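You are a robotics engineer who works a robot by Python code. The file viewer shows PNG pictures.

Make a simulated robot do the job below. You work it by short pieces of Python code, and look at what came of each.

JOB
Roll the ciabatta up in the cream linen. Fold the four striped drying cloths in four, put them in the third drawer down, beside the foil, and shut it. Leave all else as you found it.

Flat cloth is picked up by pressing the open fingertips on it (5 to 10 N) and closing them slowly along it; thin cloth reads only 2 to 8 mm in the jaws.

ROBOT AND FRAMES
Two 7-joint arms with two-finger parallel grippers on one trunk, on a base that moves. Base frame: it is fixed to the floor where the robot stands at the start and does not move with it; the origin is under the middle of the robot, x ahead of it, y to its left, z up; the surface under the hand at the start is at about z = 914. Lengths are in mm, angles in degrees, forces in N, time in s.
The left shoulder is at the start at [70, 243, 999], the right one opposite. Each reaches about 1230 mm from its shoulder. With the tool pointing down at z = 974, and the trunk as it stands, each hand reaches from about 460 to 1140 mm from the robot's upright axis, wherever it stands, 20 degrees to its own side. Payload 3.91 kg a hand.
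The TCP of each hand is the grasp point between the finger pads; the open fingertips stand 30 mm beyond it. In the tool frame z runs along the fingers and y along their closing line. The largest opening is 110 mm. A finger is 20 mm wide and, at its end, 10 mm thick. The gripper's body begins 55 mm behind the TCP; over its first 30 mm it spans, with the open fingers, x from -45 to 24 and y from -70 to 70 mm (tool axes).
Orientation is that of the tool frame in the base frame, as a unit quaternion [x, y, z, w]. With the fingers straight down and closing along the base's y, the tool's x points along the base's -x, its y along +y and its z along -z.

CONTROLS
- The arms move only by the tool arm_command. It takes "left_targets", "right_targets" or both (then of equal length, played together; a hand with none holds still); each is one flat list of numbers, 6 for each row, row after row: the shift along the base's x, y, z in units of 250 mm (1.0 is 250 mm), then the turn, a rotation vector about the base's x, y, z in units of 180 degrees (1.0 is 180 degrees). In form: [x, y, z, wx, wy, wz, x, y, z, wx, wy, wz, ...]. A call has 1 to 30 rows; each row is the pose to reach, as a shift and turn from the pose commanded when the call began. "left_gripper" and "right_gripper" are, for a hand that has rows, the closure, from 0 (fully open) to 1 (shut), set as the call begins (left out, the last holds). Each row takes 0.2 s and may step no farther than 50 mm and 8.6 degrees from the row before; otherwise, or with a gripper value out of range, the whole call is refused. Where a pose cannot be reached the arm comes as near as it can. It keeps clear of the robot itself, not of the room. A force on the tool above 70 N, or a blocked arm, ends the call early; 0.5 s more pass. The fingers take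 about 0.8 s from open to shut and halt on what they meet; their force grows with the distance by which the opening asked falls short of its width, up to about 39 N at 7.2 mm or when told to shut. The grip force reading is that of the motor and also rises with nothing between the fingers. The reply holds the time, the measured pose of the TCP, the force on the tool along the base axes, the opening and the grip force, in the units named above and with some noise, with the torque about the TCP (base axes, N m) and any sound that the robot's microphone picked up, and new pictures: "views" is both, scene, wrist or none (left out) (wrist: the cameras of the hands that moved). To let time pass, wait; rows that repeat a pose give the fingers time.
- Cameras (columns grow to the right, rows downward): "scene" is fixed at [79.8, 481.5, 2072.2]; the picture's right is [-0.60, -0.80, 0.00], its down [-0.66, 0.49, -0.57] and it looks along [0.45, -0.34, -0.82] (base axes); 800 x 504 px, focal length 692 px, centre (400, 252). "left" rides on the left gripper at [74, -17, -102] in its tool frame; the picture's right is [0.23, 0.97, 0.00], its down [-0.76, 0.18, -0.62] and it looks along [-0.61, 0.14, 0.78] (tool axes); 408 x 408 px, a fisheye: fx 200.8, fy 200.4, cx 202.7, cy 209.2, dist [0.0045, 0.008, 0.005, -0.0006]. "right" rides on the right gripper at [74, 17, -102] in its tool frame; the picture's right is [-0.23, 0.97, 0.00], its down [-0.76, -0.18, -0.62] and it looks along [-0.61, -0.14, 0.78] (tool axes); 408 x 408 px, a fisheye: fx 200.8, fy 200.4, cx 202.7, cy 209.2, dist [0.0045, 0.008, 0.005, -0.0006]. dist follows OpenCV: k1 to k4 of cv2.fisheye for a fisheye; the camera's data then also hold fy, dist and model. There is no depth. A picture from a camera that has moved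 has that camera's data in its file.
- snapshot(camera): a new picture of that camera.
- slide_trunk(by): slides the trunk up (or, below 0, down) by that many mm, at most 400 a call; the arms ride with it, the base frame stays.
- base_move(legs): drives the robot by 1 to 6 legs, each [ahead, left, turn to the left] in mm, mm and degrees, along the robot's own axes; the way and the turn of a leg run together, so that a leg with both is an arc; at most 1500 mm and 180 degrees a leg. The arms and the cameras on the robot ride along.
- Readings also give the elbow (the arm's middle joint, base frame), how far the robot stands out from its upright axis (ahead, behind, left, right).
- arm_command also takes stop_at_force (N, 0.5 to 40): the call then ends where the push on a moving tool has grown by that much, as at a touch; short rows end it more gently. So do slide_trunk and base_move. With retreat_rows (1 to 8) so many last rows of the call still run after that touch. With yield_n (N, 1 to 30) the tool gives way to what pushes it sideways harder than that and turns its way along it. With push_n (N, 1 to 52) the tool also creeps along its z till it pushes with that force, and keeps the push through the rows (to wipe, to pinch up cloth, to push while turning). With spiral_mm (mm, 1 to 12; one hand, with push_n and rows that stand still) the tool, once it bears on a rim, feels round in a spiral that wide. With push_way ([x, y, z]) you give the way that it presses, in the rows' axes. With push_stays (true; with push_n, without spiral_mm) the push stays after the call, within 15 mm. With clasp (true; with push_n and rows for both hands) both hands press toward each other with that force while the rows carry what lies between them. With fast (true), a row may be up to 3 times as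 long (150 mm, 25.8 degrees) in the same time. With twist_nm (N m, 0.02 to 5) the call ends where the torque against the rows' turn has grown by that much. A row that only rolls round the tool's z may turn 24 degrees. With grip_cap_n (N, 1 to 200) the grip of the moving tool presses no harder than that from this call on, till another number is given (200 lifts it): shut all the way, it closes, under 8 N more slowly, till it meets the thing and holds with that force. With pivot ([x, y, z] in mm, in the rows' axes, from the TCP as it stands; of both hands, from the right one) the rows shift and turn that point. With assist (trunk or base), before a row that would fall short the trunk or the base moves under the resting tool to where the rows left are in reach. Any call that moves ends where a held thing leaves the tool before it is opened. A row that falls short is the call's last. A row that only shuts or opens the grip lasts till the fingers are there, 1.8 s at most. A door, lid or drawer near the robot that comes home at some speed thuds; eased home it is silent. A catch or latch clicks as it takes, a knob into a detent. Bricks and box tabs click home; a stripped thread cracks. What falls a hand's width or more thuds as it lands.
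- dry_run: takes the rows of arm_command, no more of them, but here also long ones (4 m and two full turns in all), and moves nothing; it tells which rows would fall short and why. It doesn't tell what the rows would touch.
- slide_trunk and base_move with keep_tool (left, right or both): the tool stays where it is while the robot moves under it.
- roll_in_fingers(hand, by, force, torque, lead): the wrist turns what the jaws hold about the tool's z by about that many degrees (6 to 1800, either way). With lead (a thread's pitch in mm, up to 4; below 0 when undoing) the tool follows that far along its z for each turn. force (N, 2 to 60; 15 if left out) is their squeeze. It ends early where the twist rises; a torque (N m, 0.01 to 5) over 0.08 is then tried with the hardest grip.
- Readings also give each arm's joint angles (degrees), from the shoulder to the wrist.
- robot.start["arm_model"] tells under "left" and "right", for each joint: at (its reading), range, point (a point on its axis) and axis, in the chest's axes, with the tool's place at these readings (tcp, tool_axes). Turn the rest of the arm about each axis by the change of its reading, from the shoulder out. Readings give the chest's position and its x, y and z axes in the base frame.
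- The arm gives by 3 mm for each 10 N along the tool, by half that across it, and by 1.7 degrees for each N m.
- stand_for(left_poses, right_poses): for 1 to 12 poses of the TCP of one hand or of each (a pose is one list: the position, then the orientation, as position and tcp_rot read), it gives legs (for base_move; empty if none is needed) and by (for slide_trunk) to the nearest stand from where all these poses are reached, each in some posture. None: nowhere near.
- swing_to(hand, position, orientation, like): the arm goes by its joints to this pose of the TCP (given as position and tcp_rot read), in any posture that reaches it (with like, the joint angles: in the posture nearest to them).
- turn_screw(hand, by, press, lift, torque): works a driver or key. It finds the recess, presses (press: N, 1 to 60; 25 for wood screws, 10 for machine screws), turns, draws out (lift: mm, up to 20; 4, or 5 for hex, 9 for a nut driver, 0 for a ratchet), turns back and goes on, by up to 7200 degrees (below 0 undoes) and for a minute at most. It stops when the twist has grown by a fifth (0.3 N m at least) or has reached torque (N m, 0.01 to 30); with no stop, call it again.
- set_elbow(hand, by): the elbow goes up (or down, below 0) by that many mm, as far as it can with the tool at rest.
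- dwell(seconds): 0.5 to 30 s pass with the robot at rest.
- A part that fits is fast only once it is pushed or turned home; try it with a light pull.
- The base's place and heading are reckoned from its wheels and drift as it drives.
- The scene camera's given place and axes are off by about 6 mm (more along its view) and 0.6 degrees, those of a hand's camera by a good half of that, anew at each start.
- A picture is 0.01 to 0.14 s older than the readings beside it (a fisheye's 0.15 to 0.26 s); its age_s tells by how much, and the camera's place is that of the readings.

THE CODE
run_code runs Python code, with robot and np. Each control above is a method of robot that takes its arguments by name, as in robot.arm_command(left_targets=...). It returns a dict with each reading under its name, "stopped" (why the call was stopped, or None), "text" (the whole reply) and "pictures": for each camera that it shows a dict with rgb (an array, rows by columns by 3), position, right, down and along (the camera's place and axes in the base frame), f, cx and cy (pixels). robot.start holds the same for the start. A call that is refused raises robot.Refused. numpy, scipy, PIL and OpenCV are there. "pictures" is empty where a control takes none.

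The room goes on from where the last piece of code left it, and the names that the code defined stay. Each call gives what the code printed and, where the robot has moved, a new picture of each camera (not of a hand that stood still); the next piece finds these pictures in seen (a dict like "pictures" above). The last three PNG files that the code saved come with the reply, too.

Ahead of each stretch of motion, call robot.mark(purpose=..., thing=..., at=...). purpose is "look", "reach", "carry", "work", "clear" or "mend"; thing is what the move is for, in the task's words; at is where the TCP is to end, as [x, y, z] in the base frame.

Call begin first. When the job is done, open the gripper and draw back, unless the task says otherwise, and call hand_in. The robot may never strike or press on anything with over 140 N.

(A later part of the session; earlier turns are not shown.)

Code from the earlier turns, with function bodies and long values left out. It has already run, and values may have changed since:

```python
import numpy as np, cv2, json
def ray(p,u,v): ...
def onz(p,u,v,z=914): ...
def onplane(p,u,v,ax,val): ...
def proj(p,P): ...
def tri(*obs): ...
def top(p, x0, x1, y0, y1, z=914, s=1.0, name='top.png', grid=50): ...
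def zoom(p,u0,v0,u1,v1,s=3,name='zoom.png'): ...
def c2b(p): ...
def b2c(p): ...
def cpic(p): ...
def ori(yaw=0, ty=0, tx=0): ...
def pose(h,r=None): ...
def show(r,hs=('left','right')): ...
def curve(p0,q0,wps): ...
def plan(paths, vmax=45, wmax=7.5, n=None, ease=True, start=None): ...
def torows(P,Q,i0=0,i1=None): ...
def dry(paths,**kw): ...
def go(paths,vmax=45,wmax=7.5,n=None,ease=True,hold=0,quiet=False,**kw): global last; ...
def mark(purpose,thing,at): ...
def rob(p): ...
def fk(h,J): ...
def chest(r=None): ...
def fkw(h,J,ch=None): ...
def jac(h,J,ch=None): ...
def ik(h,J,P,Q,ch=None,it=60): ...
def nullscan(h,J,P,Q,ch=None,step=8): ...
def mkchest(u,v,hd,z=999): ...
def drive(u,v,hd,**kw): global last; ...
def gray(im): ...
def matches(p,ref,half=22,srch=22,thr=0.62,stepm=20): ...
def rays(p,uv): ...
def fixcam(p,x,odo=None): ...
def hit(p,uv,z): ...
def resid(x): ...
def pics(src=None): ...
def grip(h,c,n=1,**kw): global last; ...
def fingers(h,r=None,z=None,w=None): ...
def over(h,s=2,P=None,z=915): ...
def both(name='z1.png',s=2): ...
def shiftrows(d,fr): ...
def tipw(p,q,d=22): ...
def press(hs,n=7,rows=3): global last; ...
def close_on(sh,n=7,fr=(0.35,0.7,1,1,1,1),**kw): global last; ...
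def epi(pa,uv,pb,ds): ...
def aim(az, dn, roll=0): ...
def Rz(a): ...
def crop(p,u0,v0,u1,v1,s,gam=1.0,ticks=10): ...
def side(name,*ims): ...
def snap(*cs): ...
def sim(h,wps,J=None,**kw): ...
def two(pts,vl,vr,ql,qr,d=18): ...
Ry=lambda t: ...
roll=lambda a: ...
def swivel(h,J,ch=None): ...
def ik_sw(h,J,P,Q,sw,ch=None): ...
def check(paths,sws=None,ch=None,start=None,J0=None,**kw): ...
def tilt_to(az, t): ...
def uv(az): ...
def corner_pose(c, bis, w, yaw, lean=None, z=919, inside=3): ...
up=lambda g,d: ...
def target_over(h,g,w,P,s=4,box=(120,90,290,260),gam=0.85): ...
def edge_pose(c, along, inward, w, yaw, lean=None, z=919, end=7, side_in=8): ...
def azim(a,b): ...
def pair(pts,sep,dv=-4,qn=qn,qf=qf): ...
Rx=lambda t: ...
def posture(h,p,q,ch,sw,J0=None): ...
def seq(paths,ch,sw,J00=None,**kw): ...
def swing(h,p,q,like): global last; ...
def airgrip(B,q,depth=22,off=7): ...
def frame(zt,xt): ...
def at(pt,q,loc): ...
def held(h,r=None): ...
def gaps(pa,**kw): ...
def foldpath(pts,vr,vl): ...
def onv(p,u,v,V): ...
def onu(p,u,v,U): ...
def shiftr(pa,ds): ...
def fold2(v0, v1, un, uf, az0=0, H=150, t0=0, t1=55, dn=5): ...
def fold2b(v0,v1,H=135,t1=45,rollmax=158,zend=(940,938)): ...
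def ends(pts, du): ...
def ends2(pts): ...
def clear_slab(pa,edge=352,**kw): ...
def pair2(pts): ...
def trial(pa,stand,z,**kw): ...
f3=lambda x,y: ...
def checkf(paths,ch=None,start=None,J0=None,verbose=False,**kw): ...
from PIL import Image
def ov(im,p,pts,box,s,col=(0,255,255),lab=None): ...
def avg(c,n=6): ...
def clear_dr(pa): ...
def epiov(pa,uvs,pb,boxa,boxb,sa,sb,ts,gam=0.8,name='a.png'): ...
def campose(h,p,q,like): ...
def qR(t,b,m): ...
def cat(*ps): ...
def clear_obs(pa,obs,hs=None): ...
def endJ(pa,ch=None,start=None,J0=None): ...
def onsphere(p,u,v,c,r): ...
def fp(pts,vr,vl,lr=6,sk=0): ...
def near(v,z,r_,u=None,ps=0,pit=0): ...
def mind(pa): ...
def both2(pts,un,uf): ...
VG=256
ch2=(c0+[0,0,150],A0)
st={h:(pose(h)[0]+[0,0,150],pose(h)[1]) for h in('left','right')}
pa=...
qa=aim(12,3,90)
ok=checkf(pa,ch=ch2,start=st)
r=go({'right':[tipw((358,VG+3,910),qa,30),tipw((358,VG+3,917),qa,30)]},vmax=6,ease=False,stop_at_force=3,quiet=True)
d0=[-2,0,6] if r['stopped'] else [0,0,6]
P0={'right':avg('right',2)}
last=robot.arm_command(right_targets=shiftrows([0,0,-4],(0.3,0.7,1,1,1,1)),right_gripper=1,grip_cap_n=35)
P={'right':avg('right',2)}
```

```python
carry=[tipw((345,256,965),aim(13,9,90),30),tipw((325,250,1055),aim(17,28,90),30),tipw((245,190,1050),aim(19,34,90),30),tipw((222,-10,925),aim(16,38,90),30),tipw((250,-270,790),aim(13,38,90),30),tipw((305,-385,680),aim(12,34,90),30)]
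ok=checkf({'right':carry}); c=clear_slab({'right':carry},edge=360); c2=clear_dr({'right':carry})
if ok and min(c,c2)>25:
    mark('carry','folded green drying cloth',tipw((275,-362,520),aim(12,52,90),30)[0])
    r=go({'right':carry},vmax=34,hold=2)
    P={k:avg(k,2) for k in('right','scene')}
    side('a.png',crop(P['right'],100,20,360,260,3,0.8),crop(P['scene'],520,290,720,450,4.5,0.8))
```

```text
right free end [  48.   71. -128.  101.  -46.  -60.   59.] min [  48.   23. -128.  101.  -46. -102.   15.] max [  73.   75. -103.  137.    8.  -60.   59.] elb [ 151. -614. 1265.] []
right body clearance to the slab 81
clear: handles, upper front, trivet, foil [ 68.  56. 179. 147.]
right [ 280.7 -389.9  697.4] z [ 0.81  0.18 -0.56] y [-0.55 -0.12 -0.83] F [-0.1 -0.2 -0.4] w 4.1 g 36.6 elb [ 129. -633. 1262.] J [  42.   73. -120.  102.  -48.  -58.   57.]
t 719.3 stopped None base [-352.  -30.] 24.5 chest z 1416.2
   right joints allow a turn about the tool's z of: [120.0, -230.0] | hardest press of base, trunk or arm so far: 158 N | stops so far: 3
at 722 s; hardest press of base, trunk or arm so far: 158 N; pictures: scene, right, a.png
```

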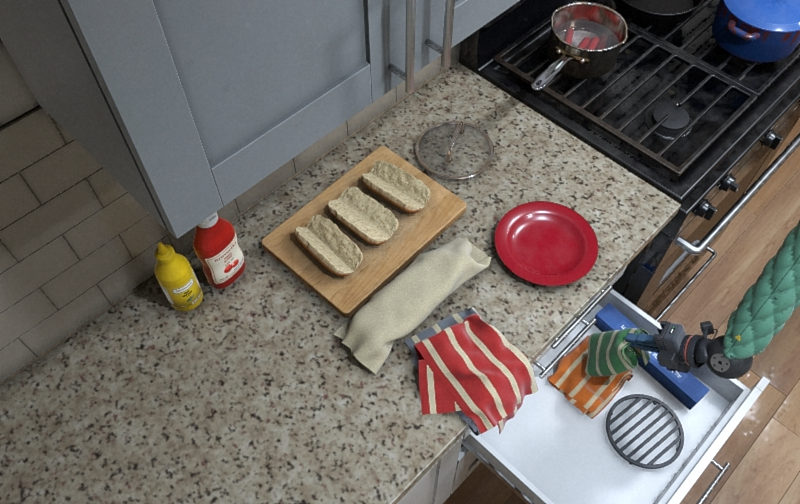

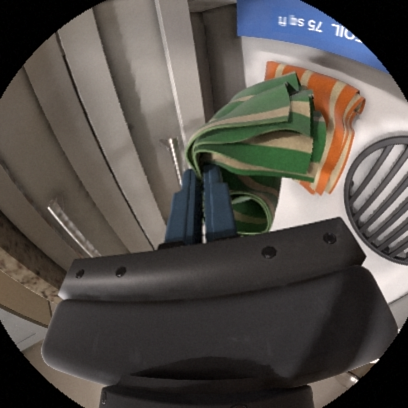

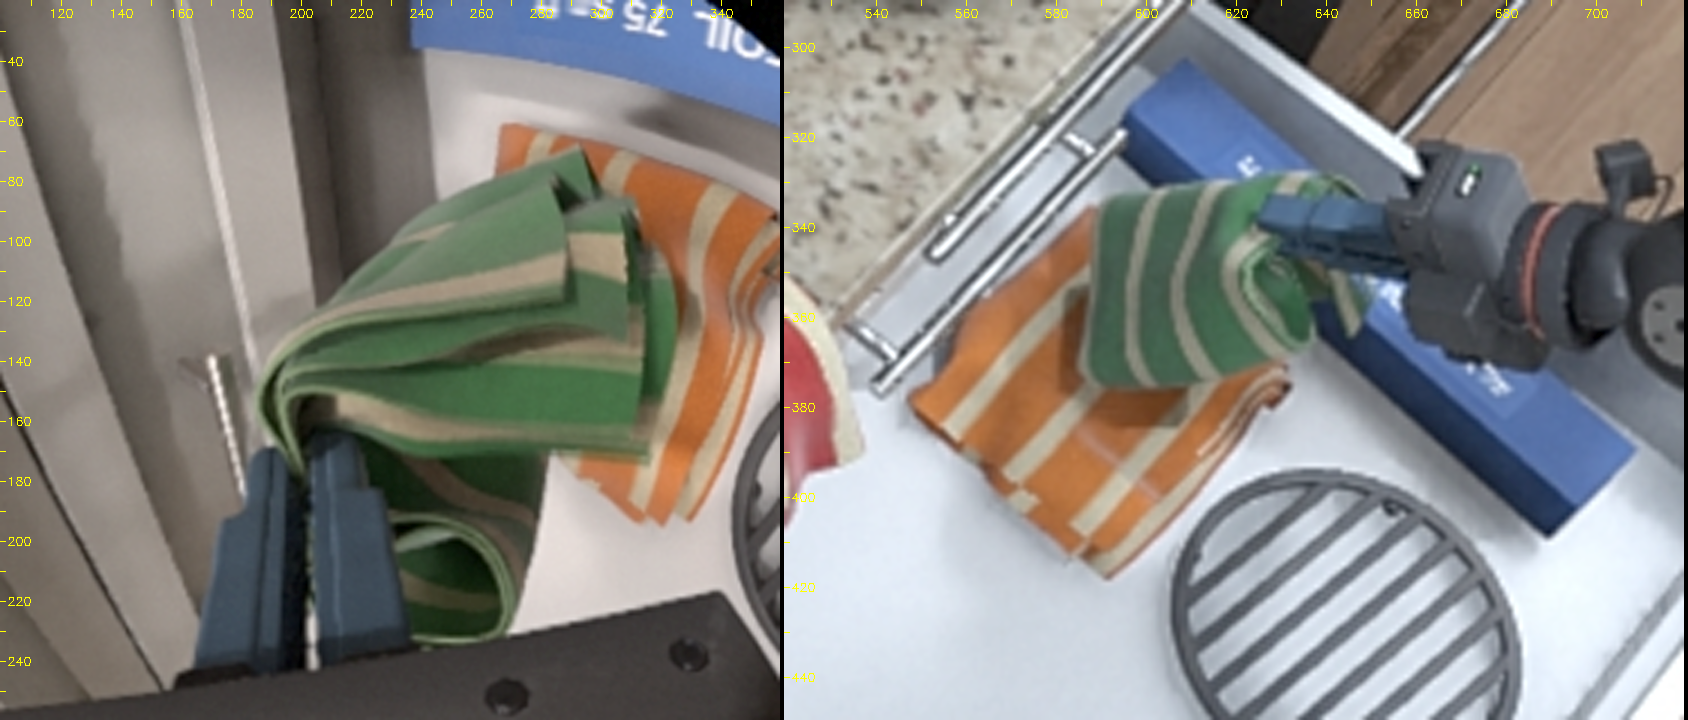

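```python
P={k:avg(k,4) for k in('right','scene')}
pr,qr=pose('right'); S_=P['scene']; print('tips',(pr+qr.apply([0,0,30])).round(),'in scene',proj(S_,pr+qr.apply([0,0,30])).round(1))
epiov(P['right'],[(294,69),(287,119),(316,173),(310,86),(270,215)],S_,(170,50,340,250),(575,315,665,390),4,10,np.arange(100,300,20),gam=0.7)
```

```text
tips [ 305. -385.  681.] in scene [620.9 338.7]
(294, 69) [(100, [253, -468, 655]), (140, [274, -462, 621]), (180, [294, -456, 587]), (220, [314, -450, 553]), (260, [335, -444, 519])]
(287, 119) [(100, [251, -444, 661]), (140, [270, -429, 630]), (180, [290, -414, 598]), (220, [309, -398, 567]), (260, [328, -383, 535])]
(316, 173) [(100, [229, -425, 662]), (140, [240, -403, 631]), (180, [251, -380, 600]), (220, [262, -357, 569]), (260, [272, -334, 538])]
(310, 86) [(100, [246, -461, 652]), (140, [263, -452, 617]), (180, [281, -444, 582]), (220, [298, -435, 547]), (260, [315, -427, 512])]
(270, 215) [(100, [237, -406, 685]), (140, [250, -376, 663]), (180, [264, -345, 641]), (220, [277, -315, 619]), (260, [291, -284, 597])]
at 723 s; hardest press of base, trunk or arm so far: 158 N; pictures: a.png
```

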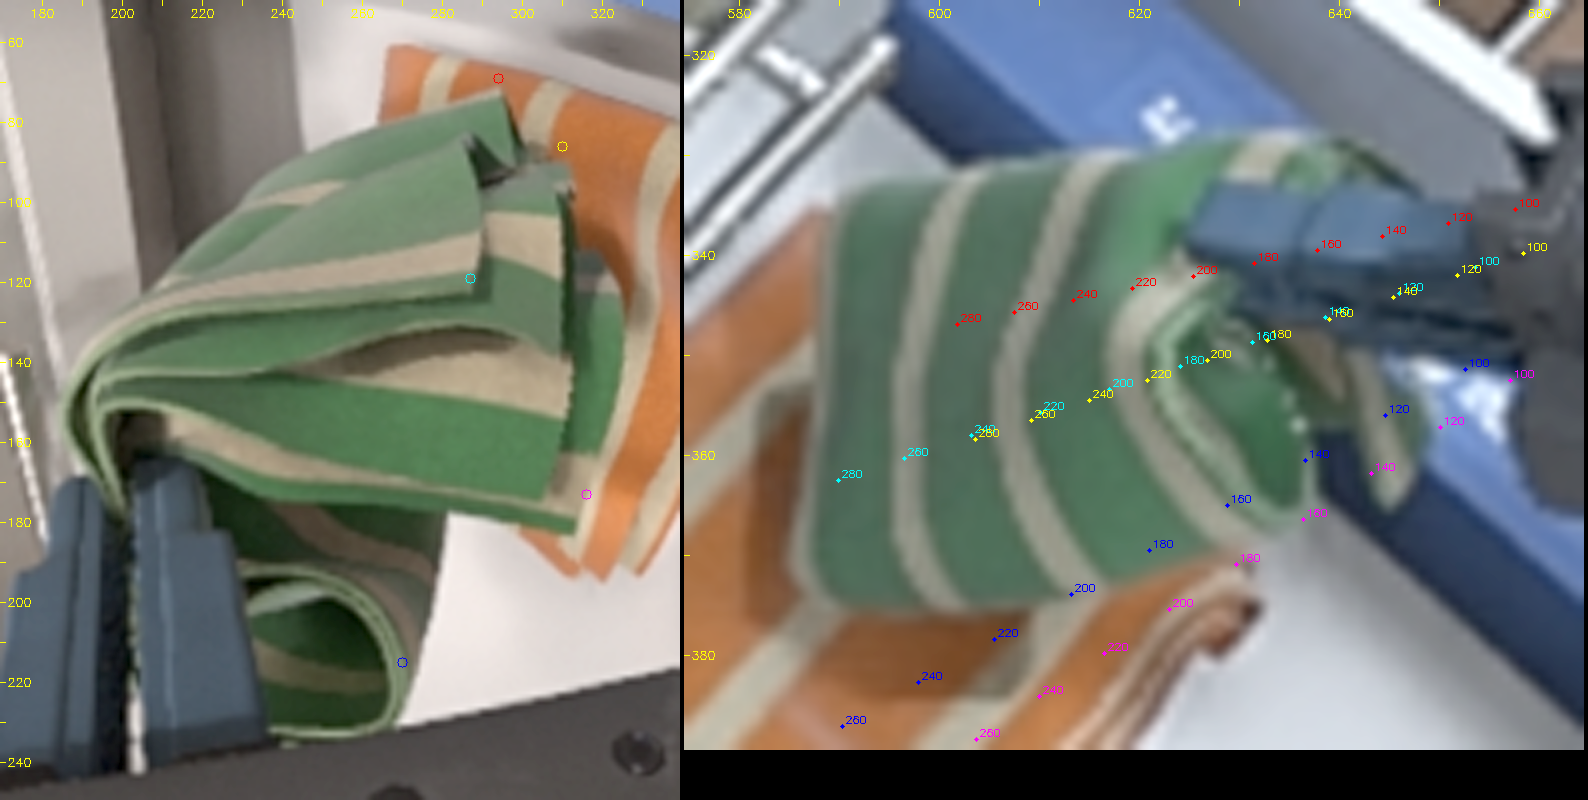

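```python
lay1=[tipw((335,-385,645),aim(11,24,90),30),tipw((368,-383,615),aim(10,18,90),30),tipw((370,-380,592),aim(10,20,90),30),tipw((352,-376,572),aim(10,25,90),30)]
ok=checkf({'right':lay1}); c=clear_dr({'right':lay1})
if ok and c>12:
    r=go({'right':lay1},vmax=14,hold=1)
    P={'right':avg('right',3),'scene':avg('scene',3)}
    side('a.png',crop(P['right'],120,20,360,260,3,0.7),crop(P['scene'],520,300,700,450,5,0.8))
```

```text
right free end [  35.   57. -118.   80.  -50.  -65.   69.] min [  35.   57. -120.   79.  -53.  -70.   56.] max [  42.   72. -117.  101.  -47.  -58.   69.] elb [ 151. -549. 1146.] []
clear: handles, upper front, trivet, foil [23. 37. 54. 40.]
right [ 324.7 -380.4  584.3] z [ 0.89  0.16 -0.43] y [-0.42 -0.07 -0.9 ] F [0.5 0.5 0.4] w 4.1 g 36.3 elb [ 150. -551. 1149.] J [  35.   58. -118.   80.  -50.  -66.   69.]
t 726.1 stopped None base [-352.  -30.] 24.5 chest z 1415.6
   right joints allow a turn about the tool's z of: [110.0, -250.0] | hardest press of base, trunk or arm so far: 158 N | stops so far: 3
at 726 s; hardest press of base, trunk or arm so far: 158 N; pictures: scene, right, a.png
```

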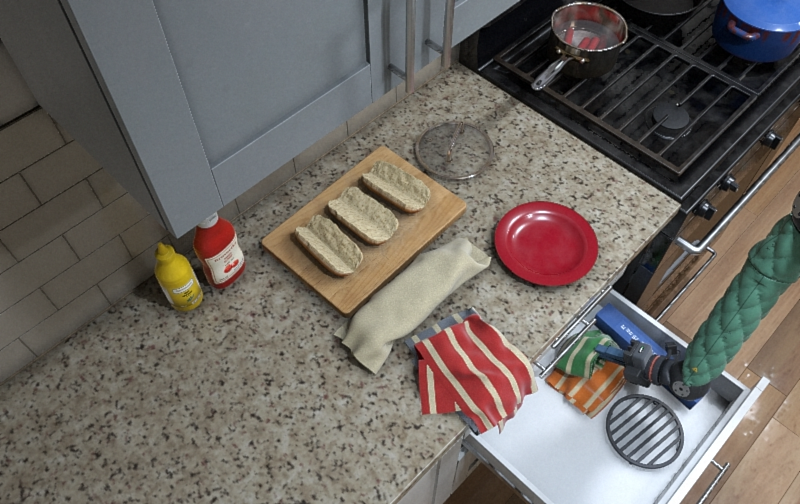

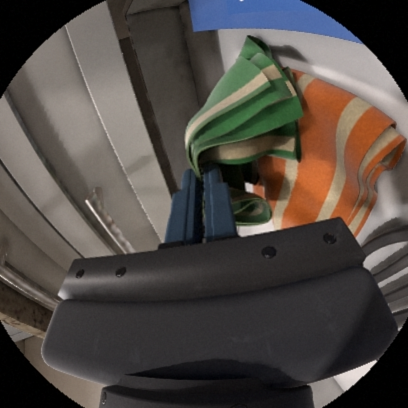

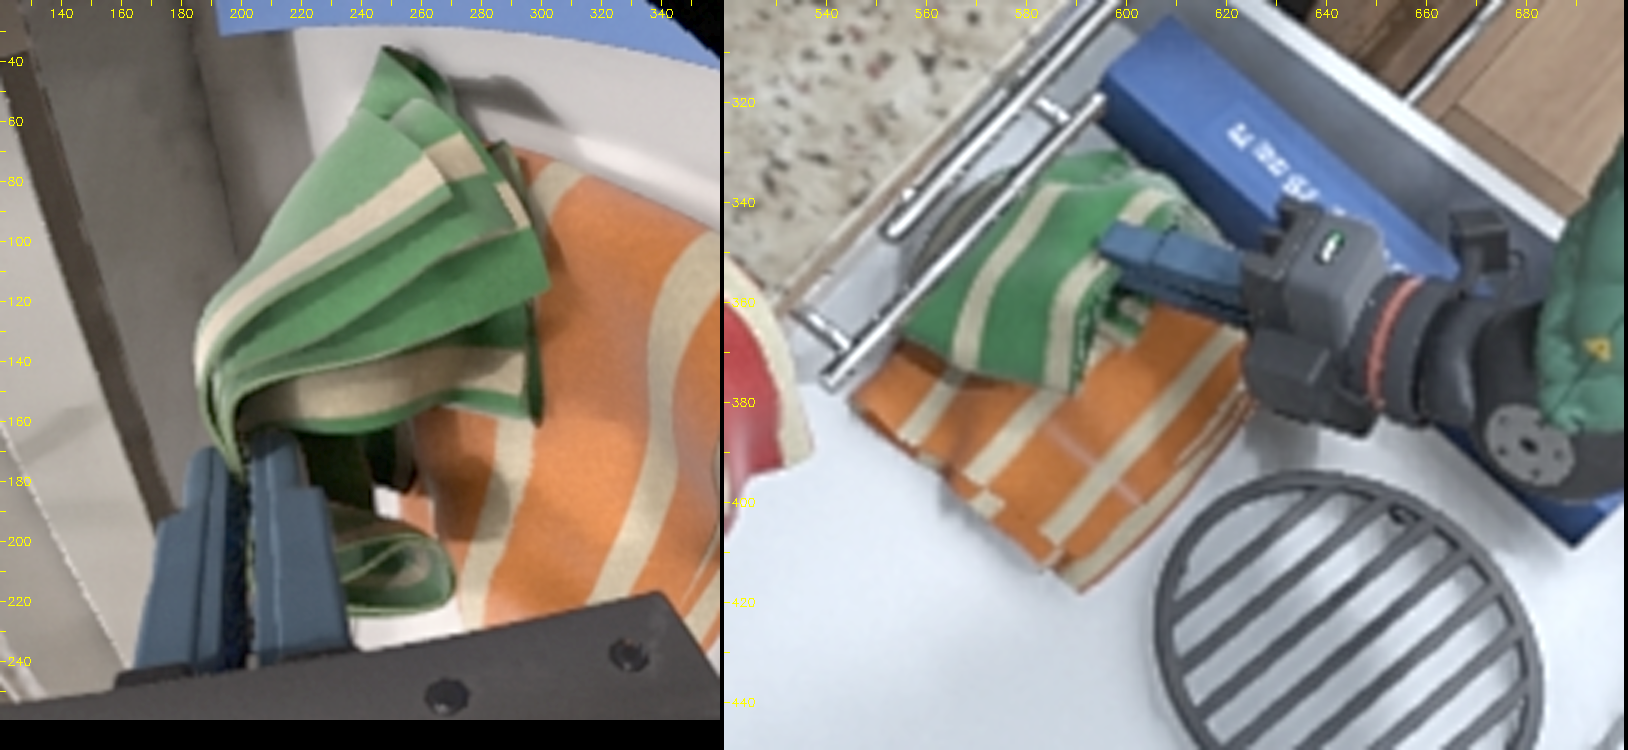

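```python
lay2=[tipw((322,-362,556),aim(11,33,90),30),tipw((292,-352,538),aim(12,43,90),30)]
ok=checkf({'right':lay2}); c=clear_dr({'right':lay2})
if ok and c>12:
    r=go({'right':lay2},vmax=10,hold=1)
    P={'right':avg('right',3),'scene':avg('scene',3)}
    side('a.png',crop(P['right'],100,20,340,260,3,0.7),crop(P['scene'],520,300,700,450,5,0.8))
```

```text
right free end [  38.   58. -121.   86.  -40.  -52.   60.] min [  35.   57. -121.   80.  -50.  -65.   60.] max [  38.   58. -118.   86.  -40.  -52.   69.] elb [ 160. -551. 1160.] []
clear: handles, upper front, trivet, foil [65. 51. 54. 43.]
right [ 270.6 -356.6  559.1] z [ 0.72  0.15 -0.68] y [-0.66 -0.14 -0.73] F [0.3 0.1 0.2] w 4.1 g 36.5 elb [ 158. -554. 1163.] J [  38.   59. -121.   87.  -40.  -53.   60.]
t 728.2 stopped None base [-352.  -30.] 24.5 chest z 1416.0
   right joints allow a turn about the tool's z of: [130.0, -240.0] | hardest press of base, trunk or arm so far: 158 N | stops so far: 3
at 728 s; hardest press of base, trunk or arm so far: 158 N; pictures: scene, right, a.png
```

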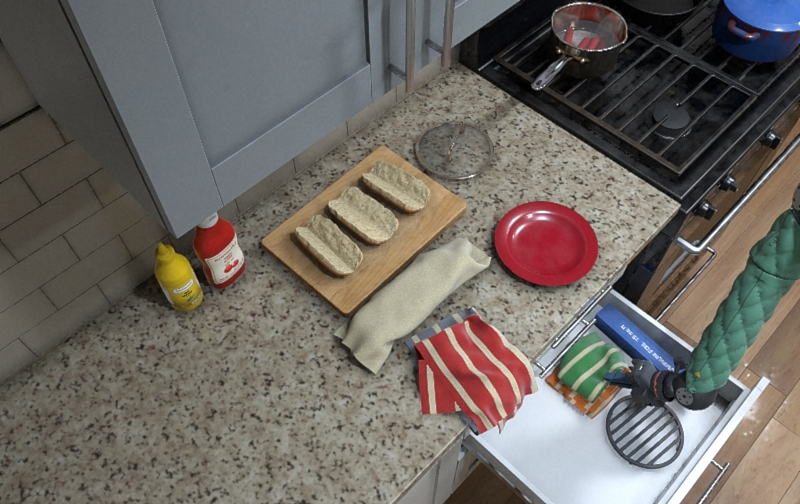

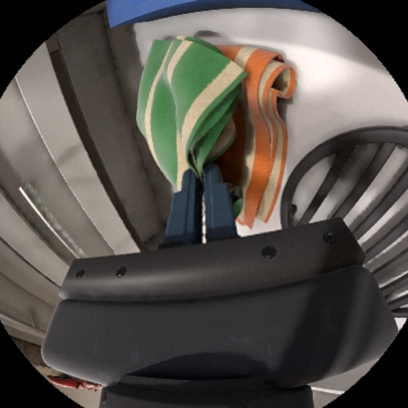

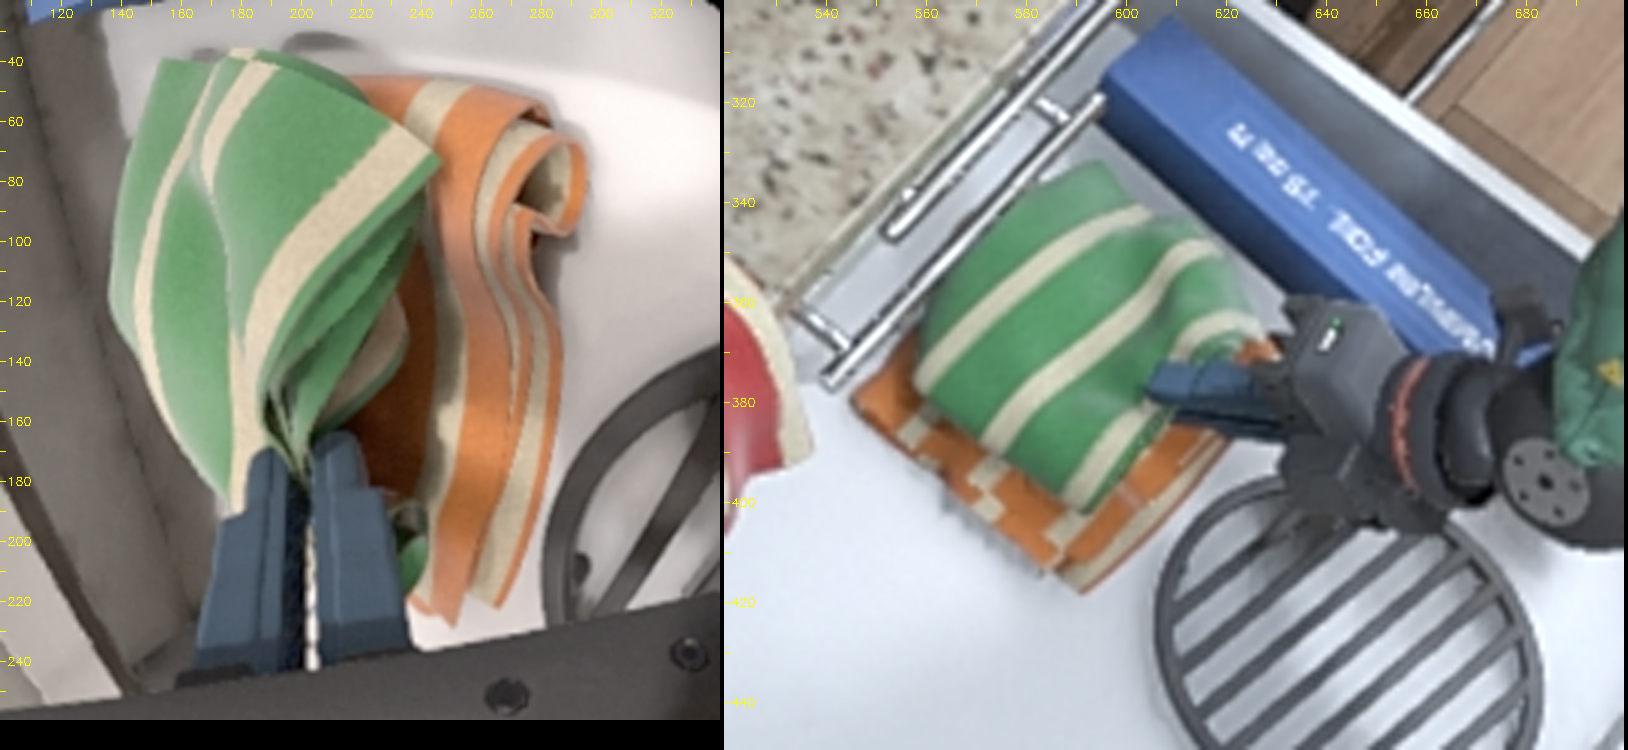

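```python
lay3=[tipw((274,-334,534),aim(12,47,90),30)]
r=go({'right':lay3},vmax=8,hold=1)
P={'right':avg('right',4),'scene':avg('scene',3)}
side('a.png',crop(P['right'],110,20,300,240,4.4,0.6),top(P['scene'],200,460,-520,-220,z=510,s=2.8,name=None))
```

```text
right [ 254.2 -338.1  555.8] z [ 0.67  0.15 -0.73] y [-0.72 -0.15 -0.68] F [ 0.5 -0.1 -0.1] w 4.1 g 36.6 elb [ 161. -550. 1162.] J [  38.   58. -121.   89.  -36.  -51.   56.]
t 729.8 stopped None base [-352.  -30.] 24.5 chest z 1416.0
   right joints allow a turn about the tool's z of: [300.0, -240.0] | hardest press of base, trunk or arm so far: 158 N | stops so far: 3
at 730 s; hardest press of base, trunk or arm so far: 158 N; pictures: scene, right, a.png
```

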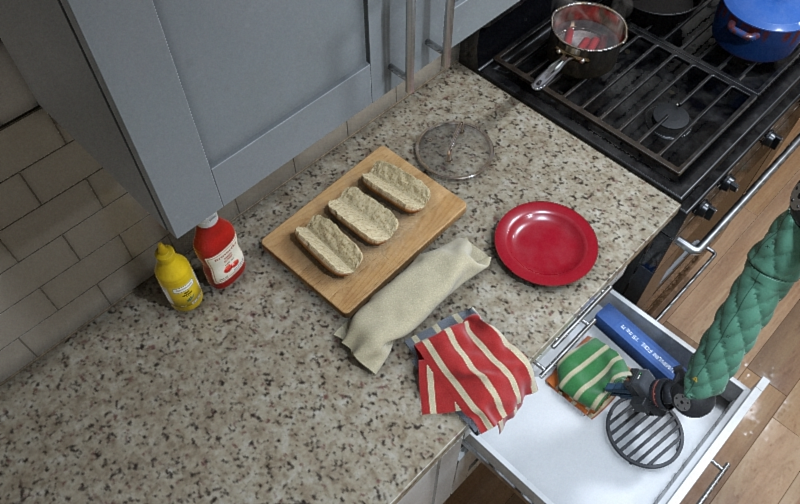

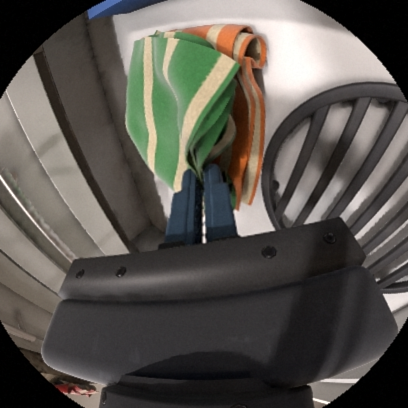

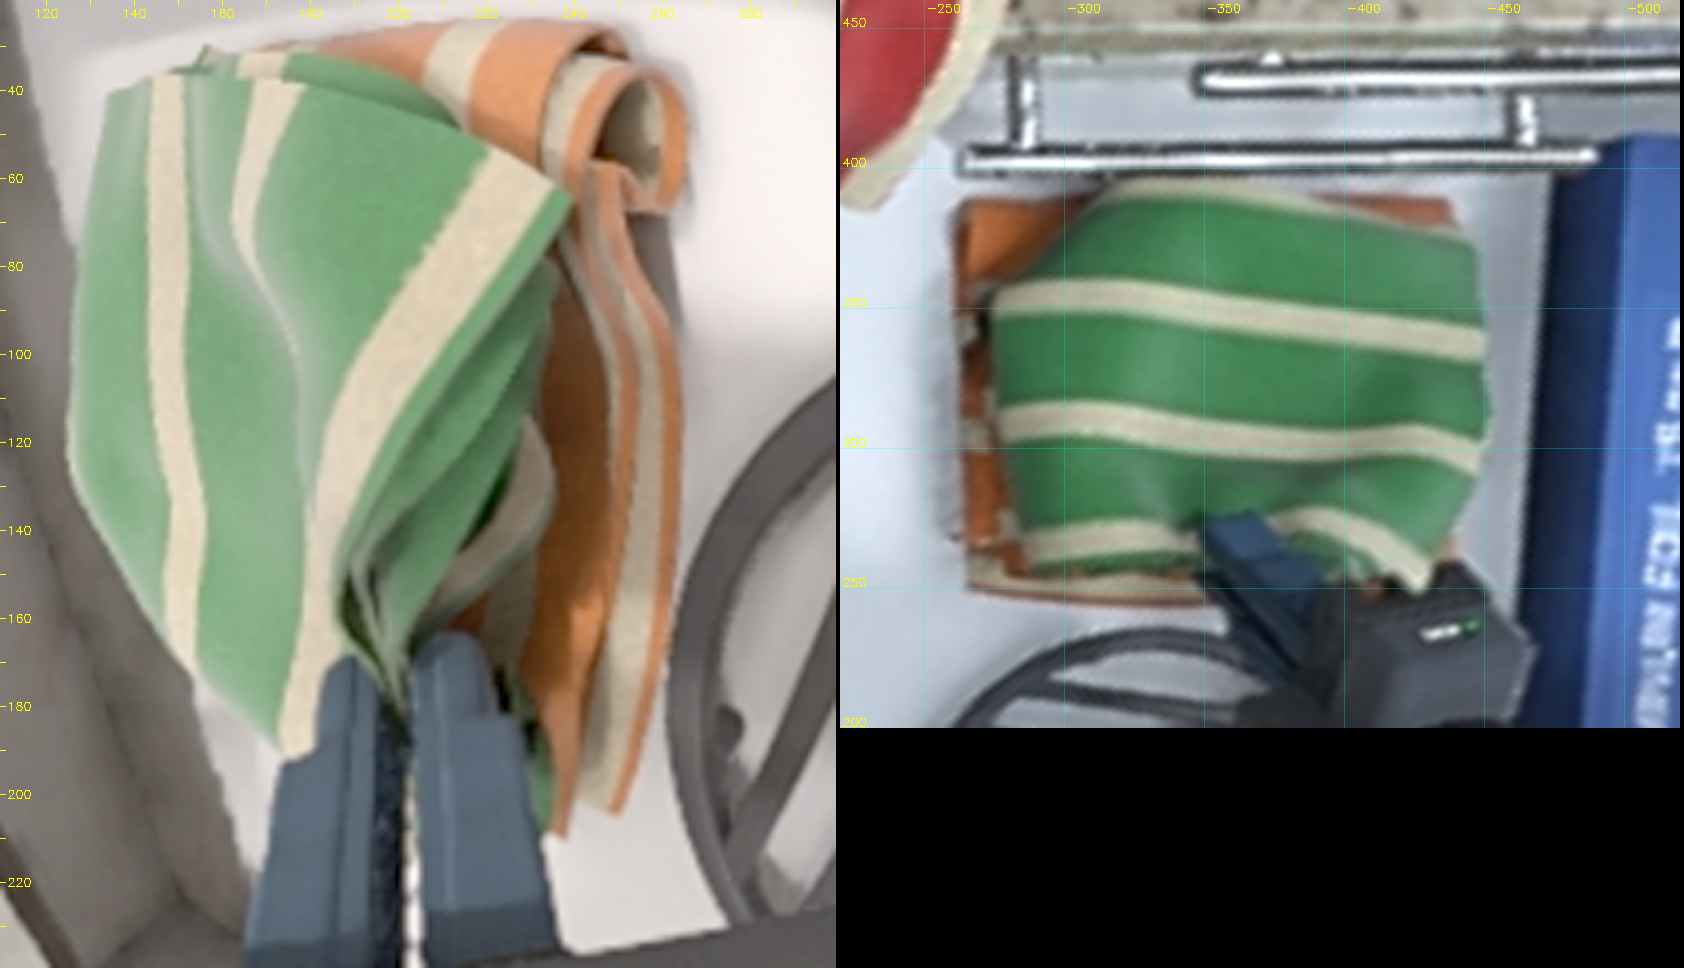

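```python
mark('mend','folded green drying cloth',tipw((272,-350,528),aim(12,47,90),30)[0])
p1=[tipw((276,-368,566),aim(10,36,90),30),tipw((286,-408,592),aim(8,26,90),30)]
ok=checkf({'right':p1}); c=clear_dr({'right':p1})
if ok and c>12:
    r=go({'right':p1},vmax=12,hold=2)
    P={'right':avg('right',4),'scene':avg('scene',3)}
    side('a.png',crop(P['right'],130,20,340,240,4.2,0.6),top(P['scene'],200,460,-540,-240,z=510,s=2.8,name=None))
```

```text
right free end [  32.   62. -119.   87.  -50.  -70.   68.] min [  32.   58. -121.   87.  -50.  -70.   56.] max [  38.   62. -119.   89.  -36.  -50.   68.] elb [ 132. -581. 1165.] []
clear: handles, upper front, trivet, foil [ 98. 116.  58.  42.]
right [ 259.4 -412.6  605. ] z [ 0.89  0.12 -0.44] y [-0.44 -0.06 -0.9 ] F [-0.2  0.1 -0.4] w 4.1 g 37.1 elb [ 133. -581. 1168.] J [  33.   62. -120.   88.  -50.  -71.   68.]
t 732.1 stopped None base [-352.  -30.] 24.5 chest z 1414.9
   right joints allow a turn about the tool's z of: [110.0, -250.0] | hardest press of base, trunk or arm so far: 158 N | stops so far: 3
at 733 s; hardest press of base, trunk or arm so far: 158 N; pictures: scene, right, a.png
```

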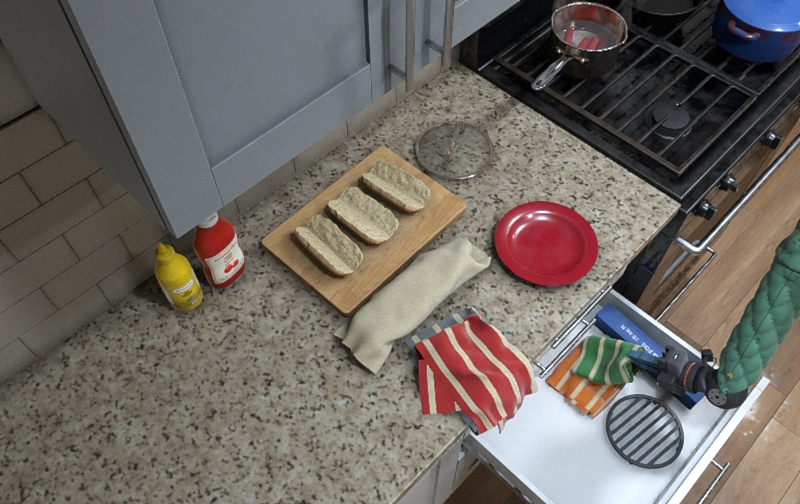

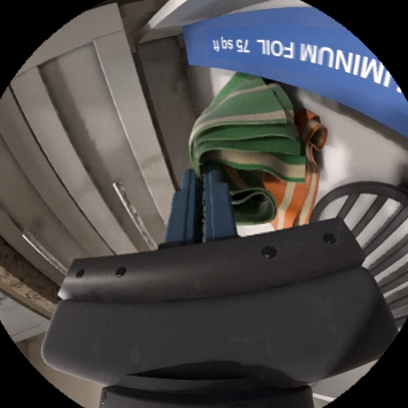

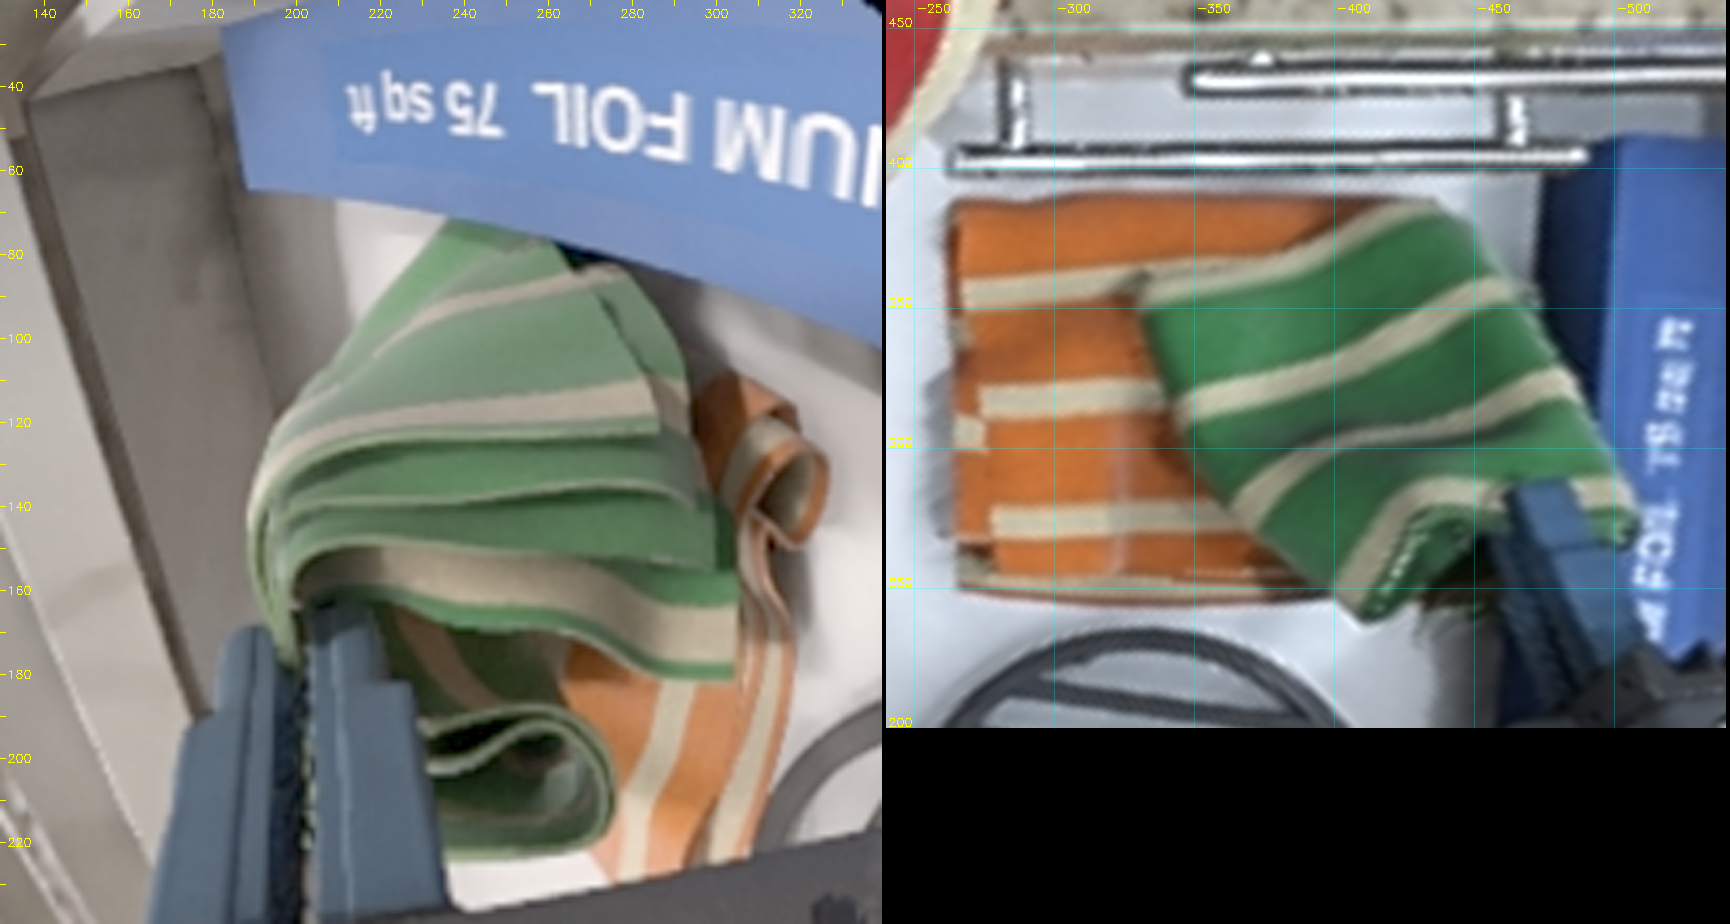

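```python
p2=[tipw((284,-398,576),aim(9,28,90),30),tipw((281,-372,554),aim(11,34,90),30),tipw((278,-342,537),aim(14,42,90),30)]
ok=checkf({'right':p2}); c=clear_dr({'right':p2})
if ok and c>12:
    r=go({'right':p2},vmax=9,hold=2)
    P={'right':avg('right',4),'scene':avg('scene',3)}
    side('a.png',crop(P['right'],110,20,320,240,4.2,0.6),top(P['scene'],200,460,-520,-220,z=510,s=2.8,name=None))
```

```text
right free end [  38.   58. -122.   87.  -42.  -54.   60.] min [  33.   58. -122.   86.  -49.  -71.   60.] max [  38.   62. -120.   87.  -42.  -54.   68.] elb [ 159. -548. 1154.] []
clear: handles, upper front, trivet, foil [ 98. 116.  51.  33.]
right [ 256.1 -346.8  557.6] z [ 0.72  0.18 -0.67] y [-0.64 -0.16 -0.75] F [0.3 0.3 0. ] w 4.1 g 36.6 elb [ 156. -551. 1156.] J [  37.   58. -121.   87.  -43.  -55.   60.]
t 735.4 stopped None base [-352.  -30.] 24.5 chest z 1415.6
   right joints allow a turn about the tool's z of: [120.0, -240.0] | hardest press of base, trunk or arm so far: 158 N | stops so far: 3
at 736 s; hardest press of base, trunk or arm so far: 158 N; pictures: scene, right, a.png
```

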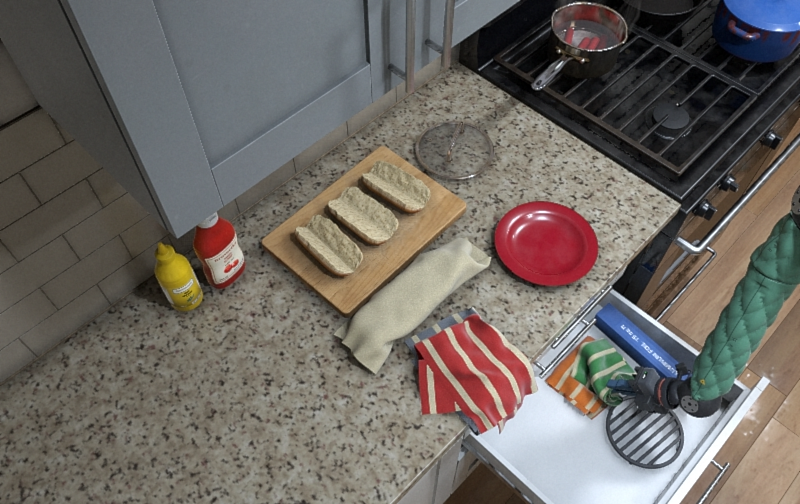

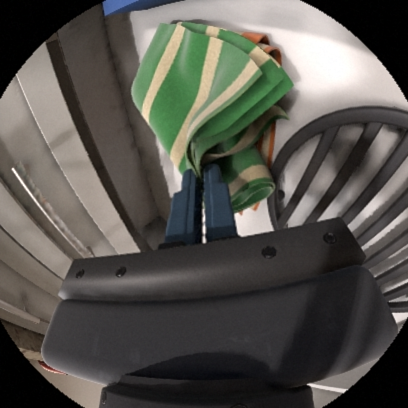

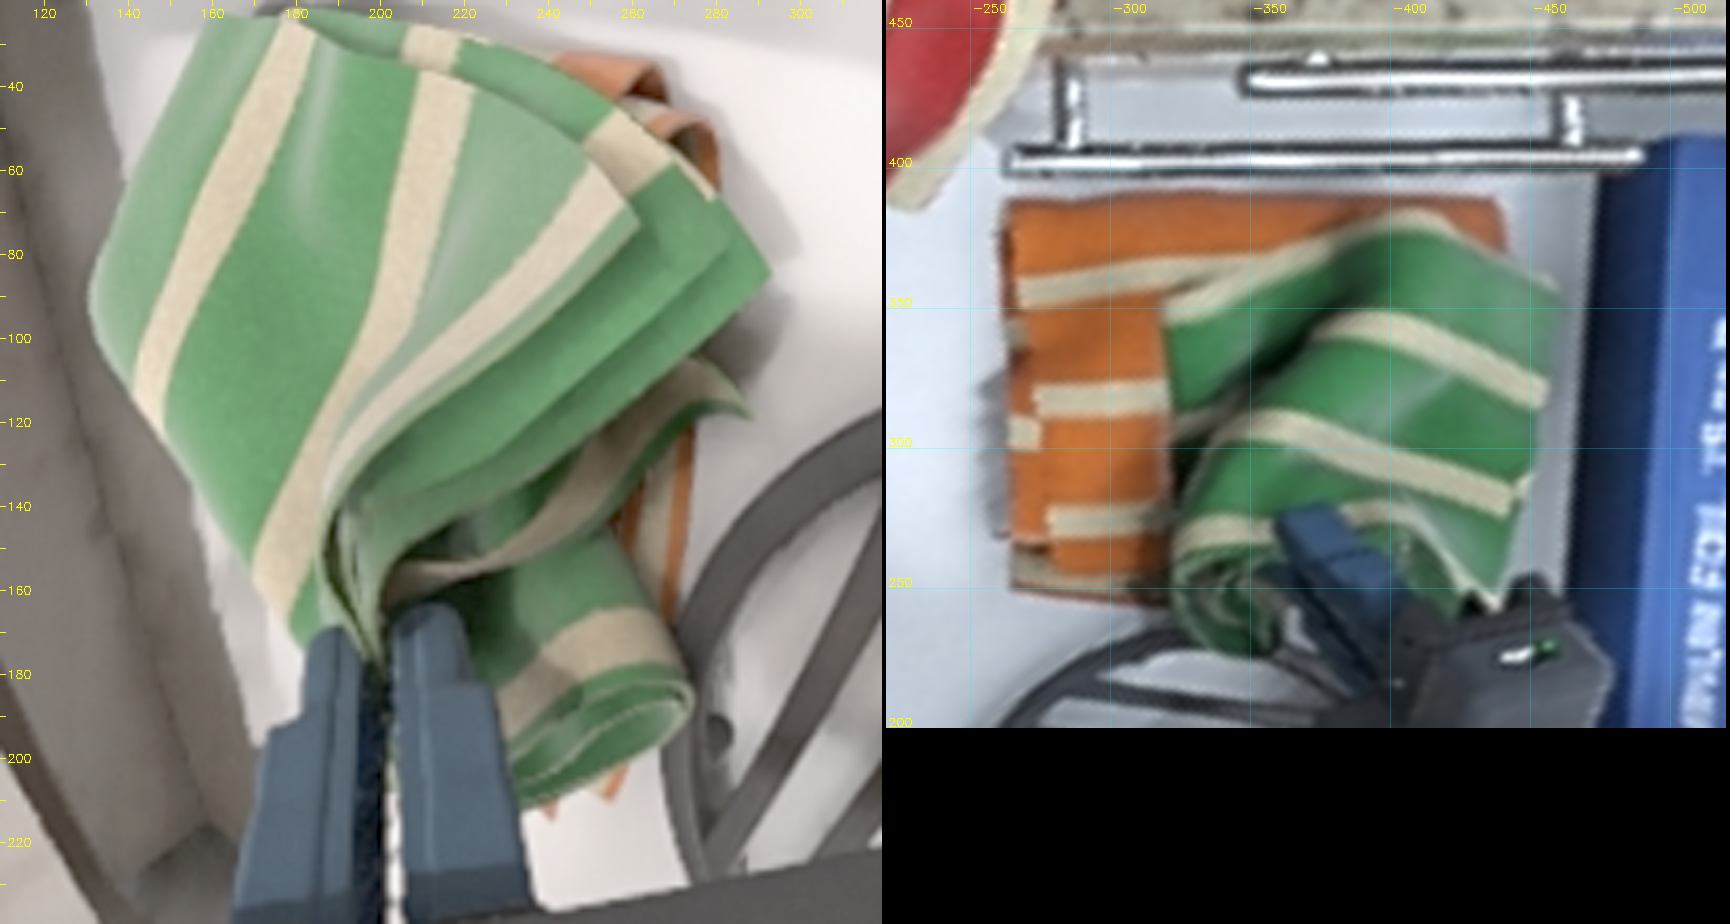

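```python
p3=[tipw((286,-362,566),aim(12,34,112),30),tipw((298,-390,590),aim(10,28,138),30)]
p4=[tipw((296,-386,574),aim(10,30,140),30),tipw((292,-364,553),aim(11,35,140),30),tipw((288,-340,538),aim(12,40,135),30)]
ok=checkf({'right':p3+p4}); c=clear_dr({'right':p3+p4})
if ok and c>10:
    r=go({'right':p3},vmax=12,hold=2)
    P={'right':avg('right',3),'scene':avg('scene',3)}
    side('a.png',crop(P['right'],110,20,340,260,3.8,0.6),crop(P['scene'],540,310,690,430,6,0.8))
```

```text
right free end [  31.   59. -112.   86.  -43.  -54.  103.] min [  29.   58. -121.   85.  -52.  -64.   60.] max [  37.   63. -111.   87.  -42.  -54.  113.] elb [ 136. -561. 1144.] []
clear: handles, upper front, trivet, foil [ 92. 104.  38.  30.]
right [ 272.2 -395.3  603.7] z [ 0.87  0.15 -0.47] y [-0.44  0.68 -0.59] F [-0.   0.4 -0.3] w 4.2 g 36.6 elb [ 119. -592. 1167.] J [  29.   63. -111.   87.  -52.  -65.  112.]
t 737.6 stopped None base [-352.  -30.] 24.5 chest z 1416.4
   right joints allow a turn about the tool's z of: [60.0, -290.0] | hardest press of base, trunk or arm so far: 158 N | stops so far: 3
at 738 s; hardest press of base, trunk or arm so far: 158 N; pictures: scene, right, a.png
```

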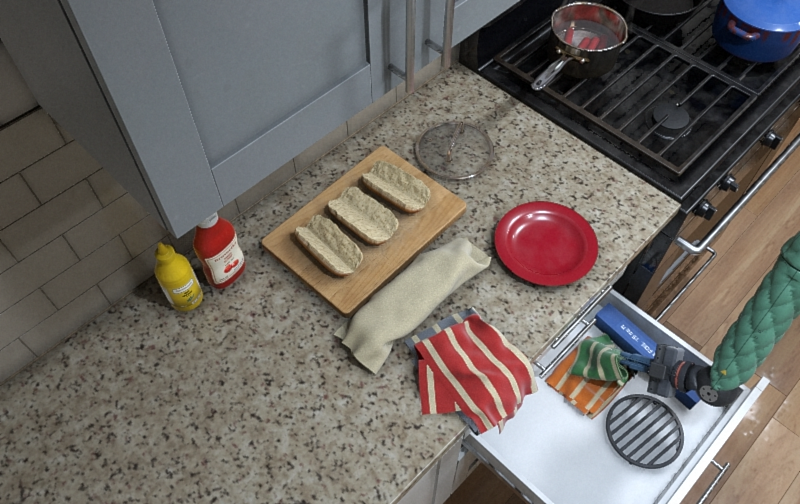

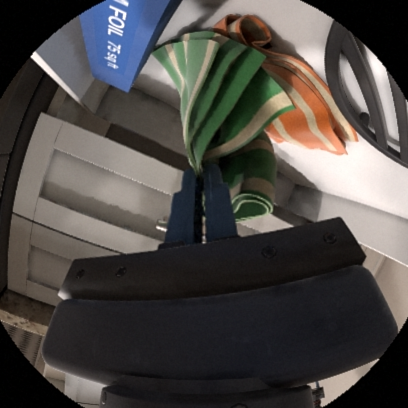

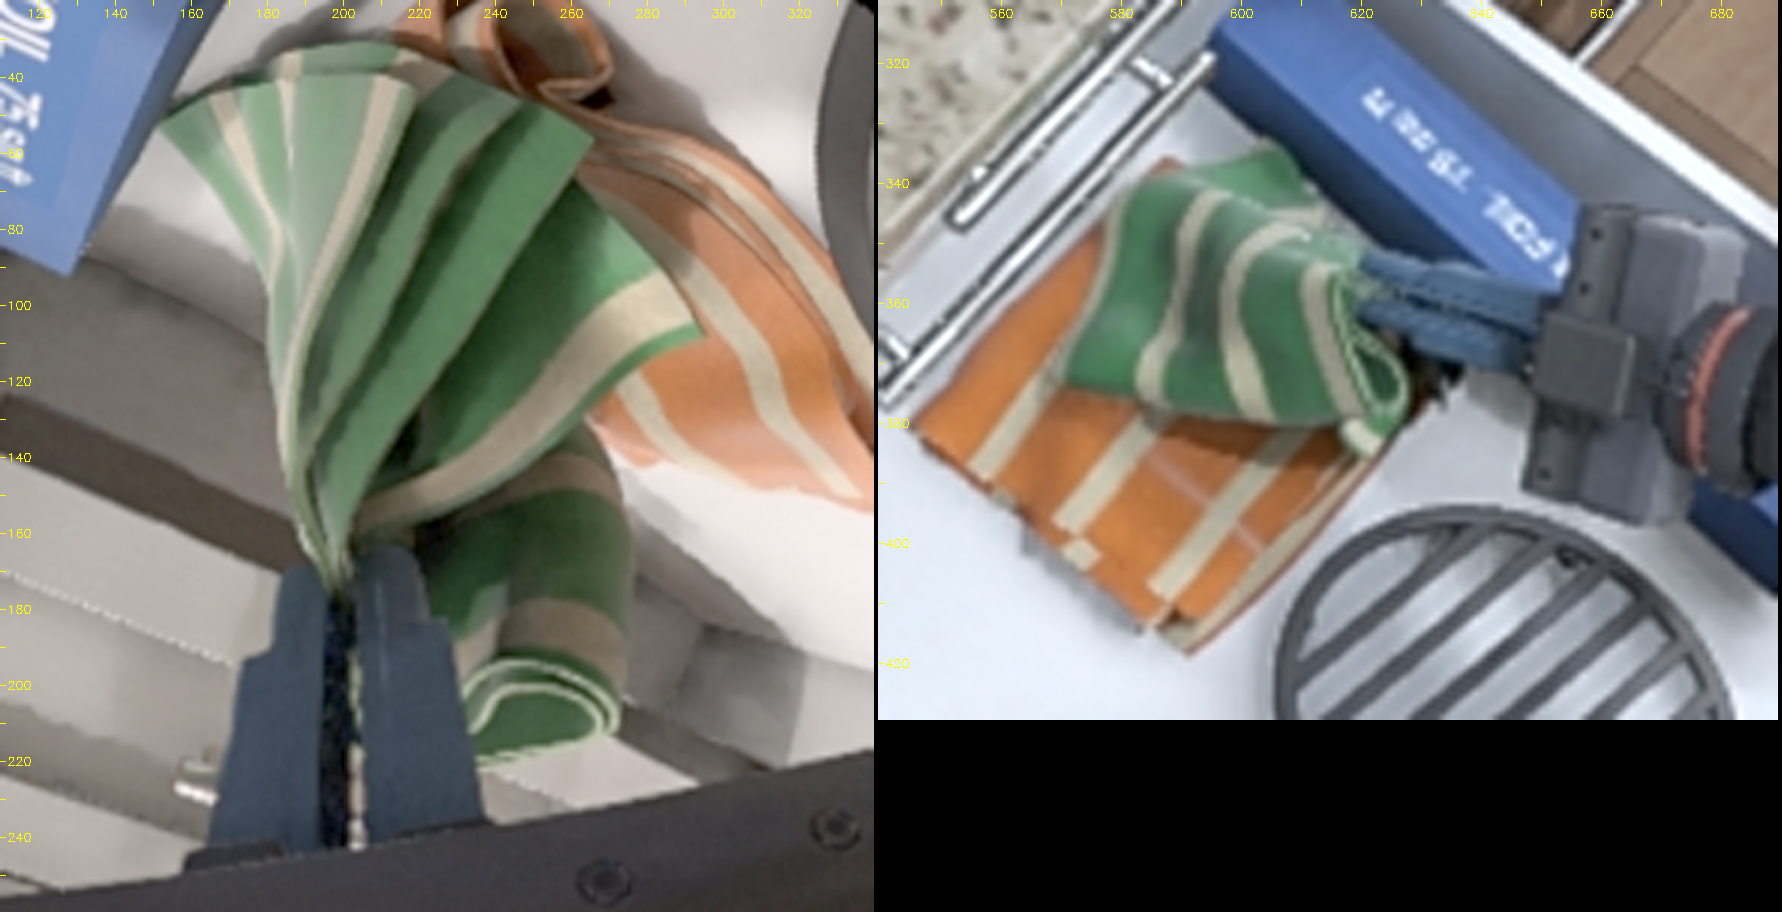

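```python
p4=[tipw((292,-412,580),aim(8,30,108),30),tipw((280,-420,556),aim(6,35,98),30),tipw((272,-420,536),aim(5,40,95),30)]
ok=checkf({'right':p4}); c=clear_dr({'right':p4})
if ok and c>8:
    r=go({'right':p4},vmax=9,hold=2)
    P={'right':avg('right',3),'scene':avg('scene',3)}
    side('a.png',crop(P['right'],110,20,340,260,3.8,0.6),top(P['scene'],200,460,-540,-240,z=510,s=2.8,name=None))
```

```text
right free end [  33.   60. -119.   84.  -41.  -57.   71.] min [  29.   60. -119.   84.  -52.  -65.   71.] max [  33.   63. -111.   87.  -41.  -57.  112.] elb [ 136. -572. 1158.] []
clear: handles, upper front, trivet, foil [ 91. 104.  46.  18.]
right [ 248.6 -421.   555. ] z [ 0.76  0.07 -0.64] y [-0.65  0.03 -0.76] F [ 0.1 -0.1  0.2] w 4.1 g 36.7 elb [ 132. -576. 1159.] J [  32.   61. -118.   85.  -42.  -58.   71.]
t 740.6 stopped None base [-352.  -30.] 24.5 chest z 1415.6
   right joints allow a turn about the tool's z of: [110.0, -250.0] | hardest press of base, trunk or arm so far: 158 N | stops so far: 3
at 741 s; hardest press of base, trunk or arm so far: 158 N; pictures: scene, right, a.png
```

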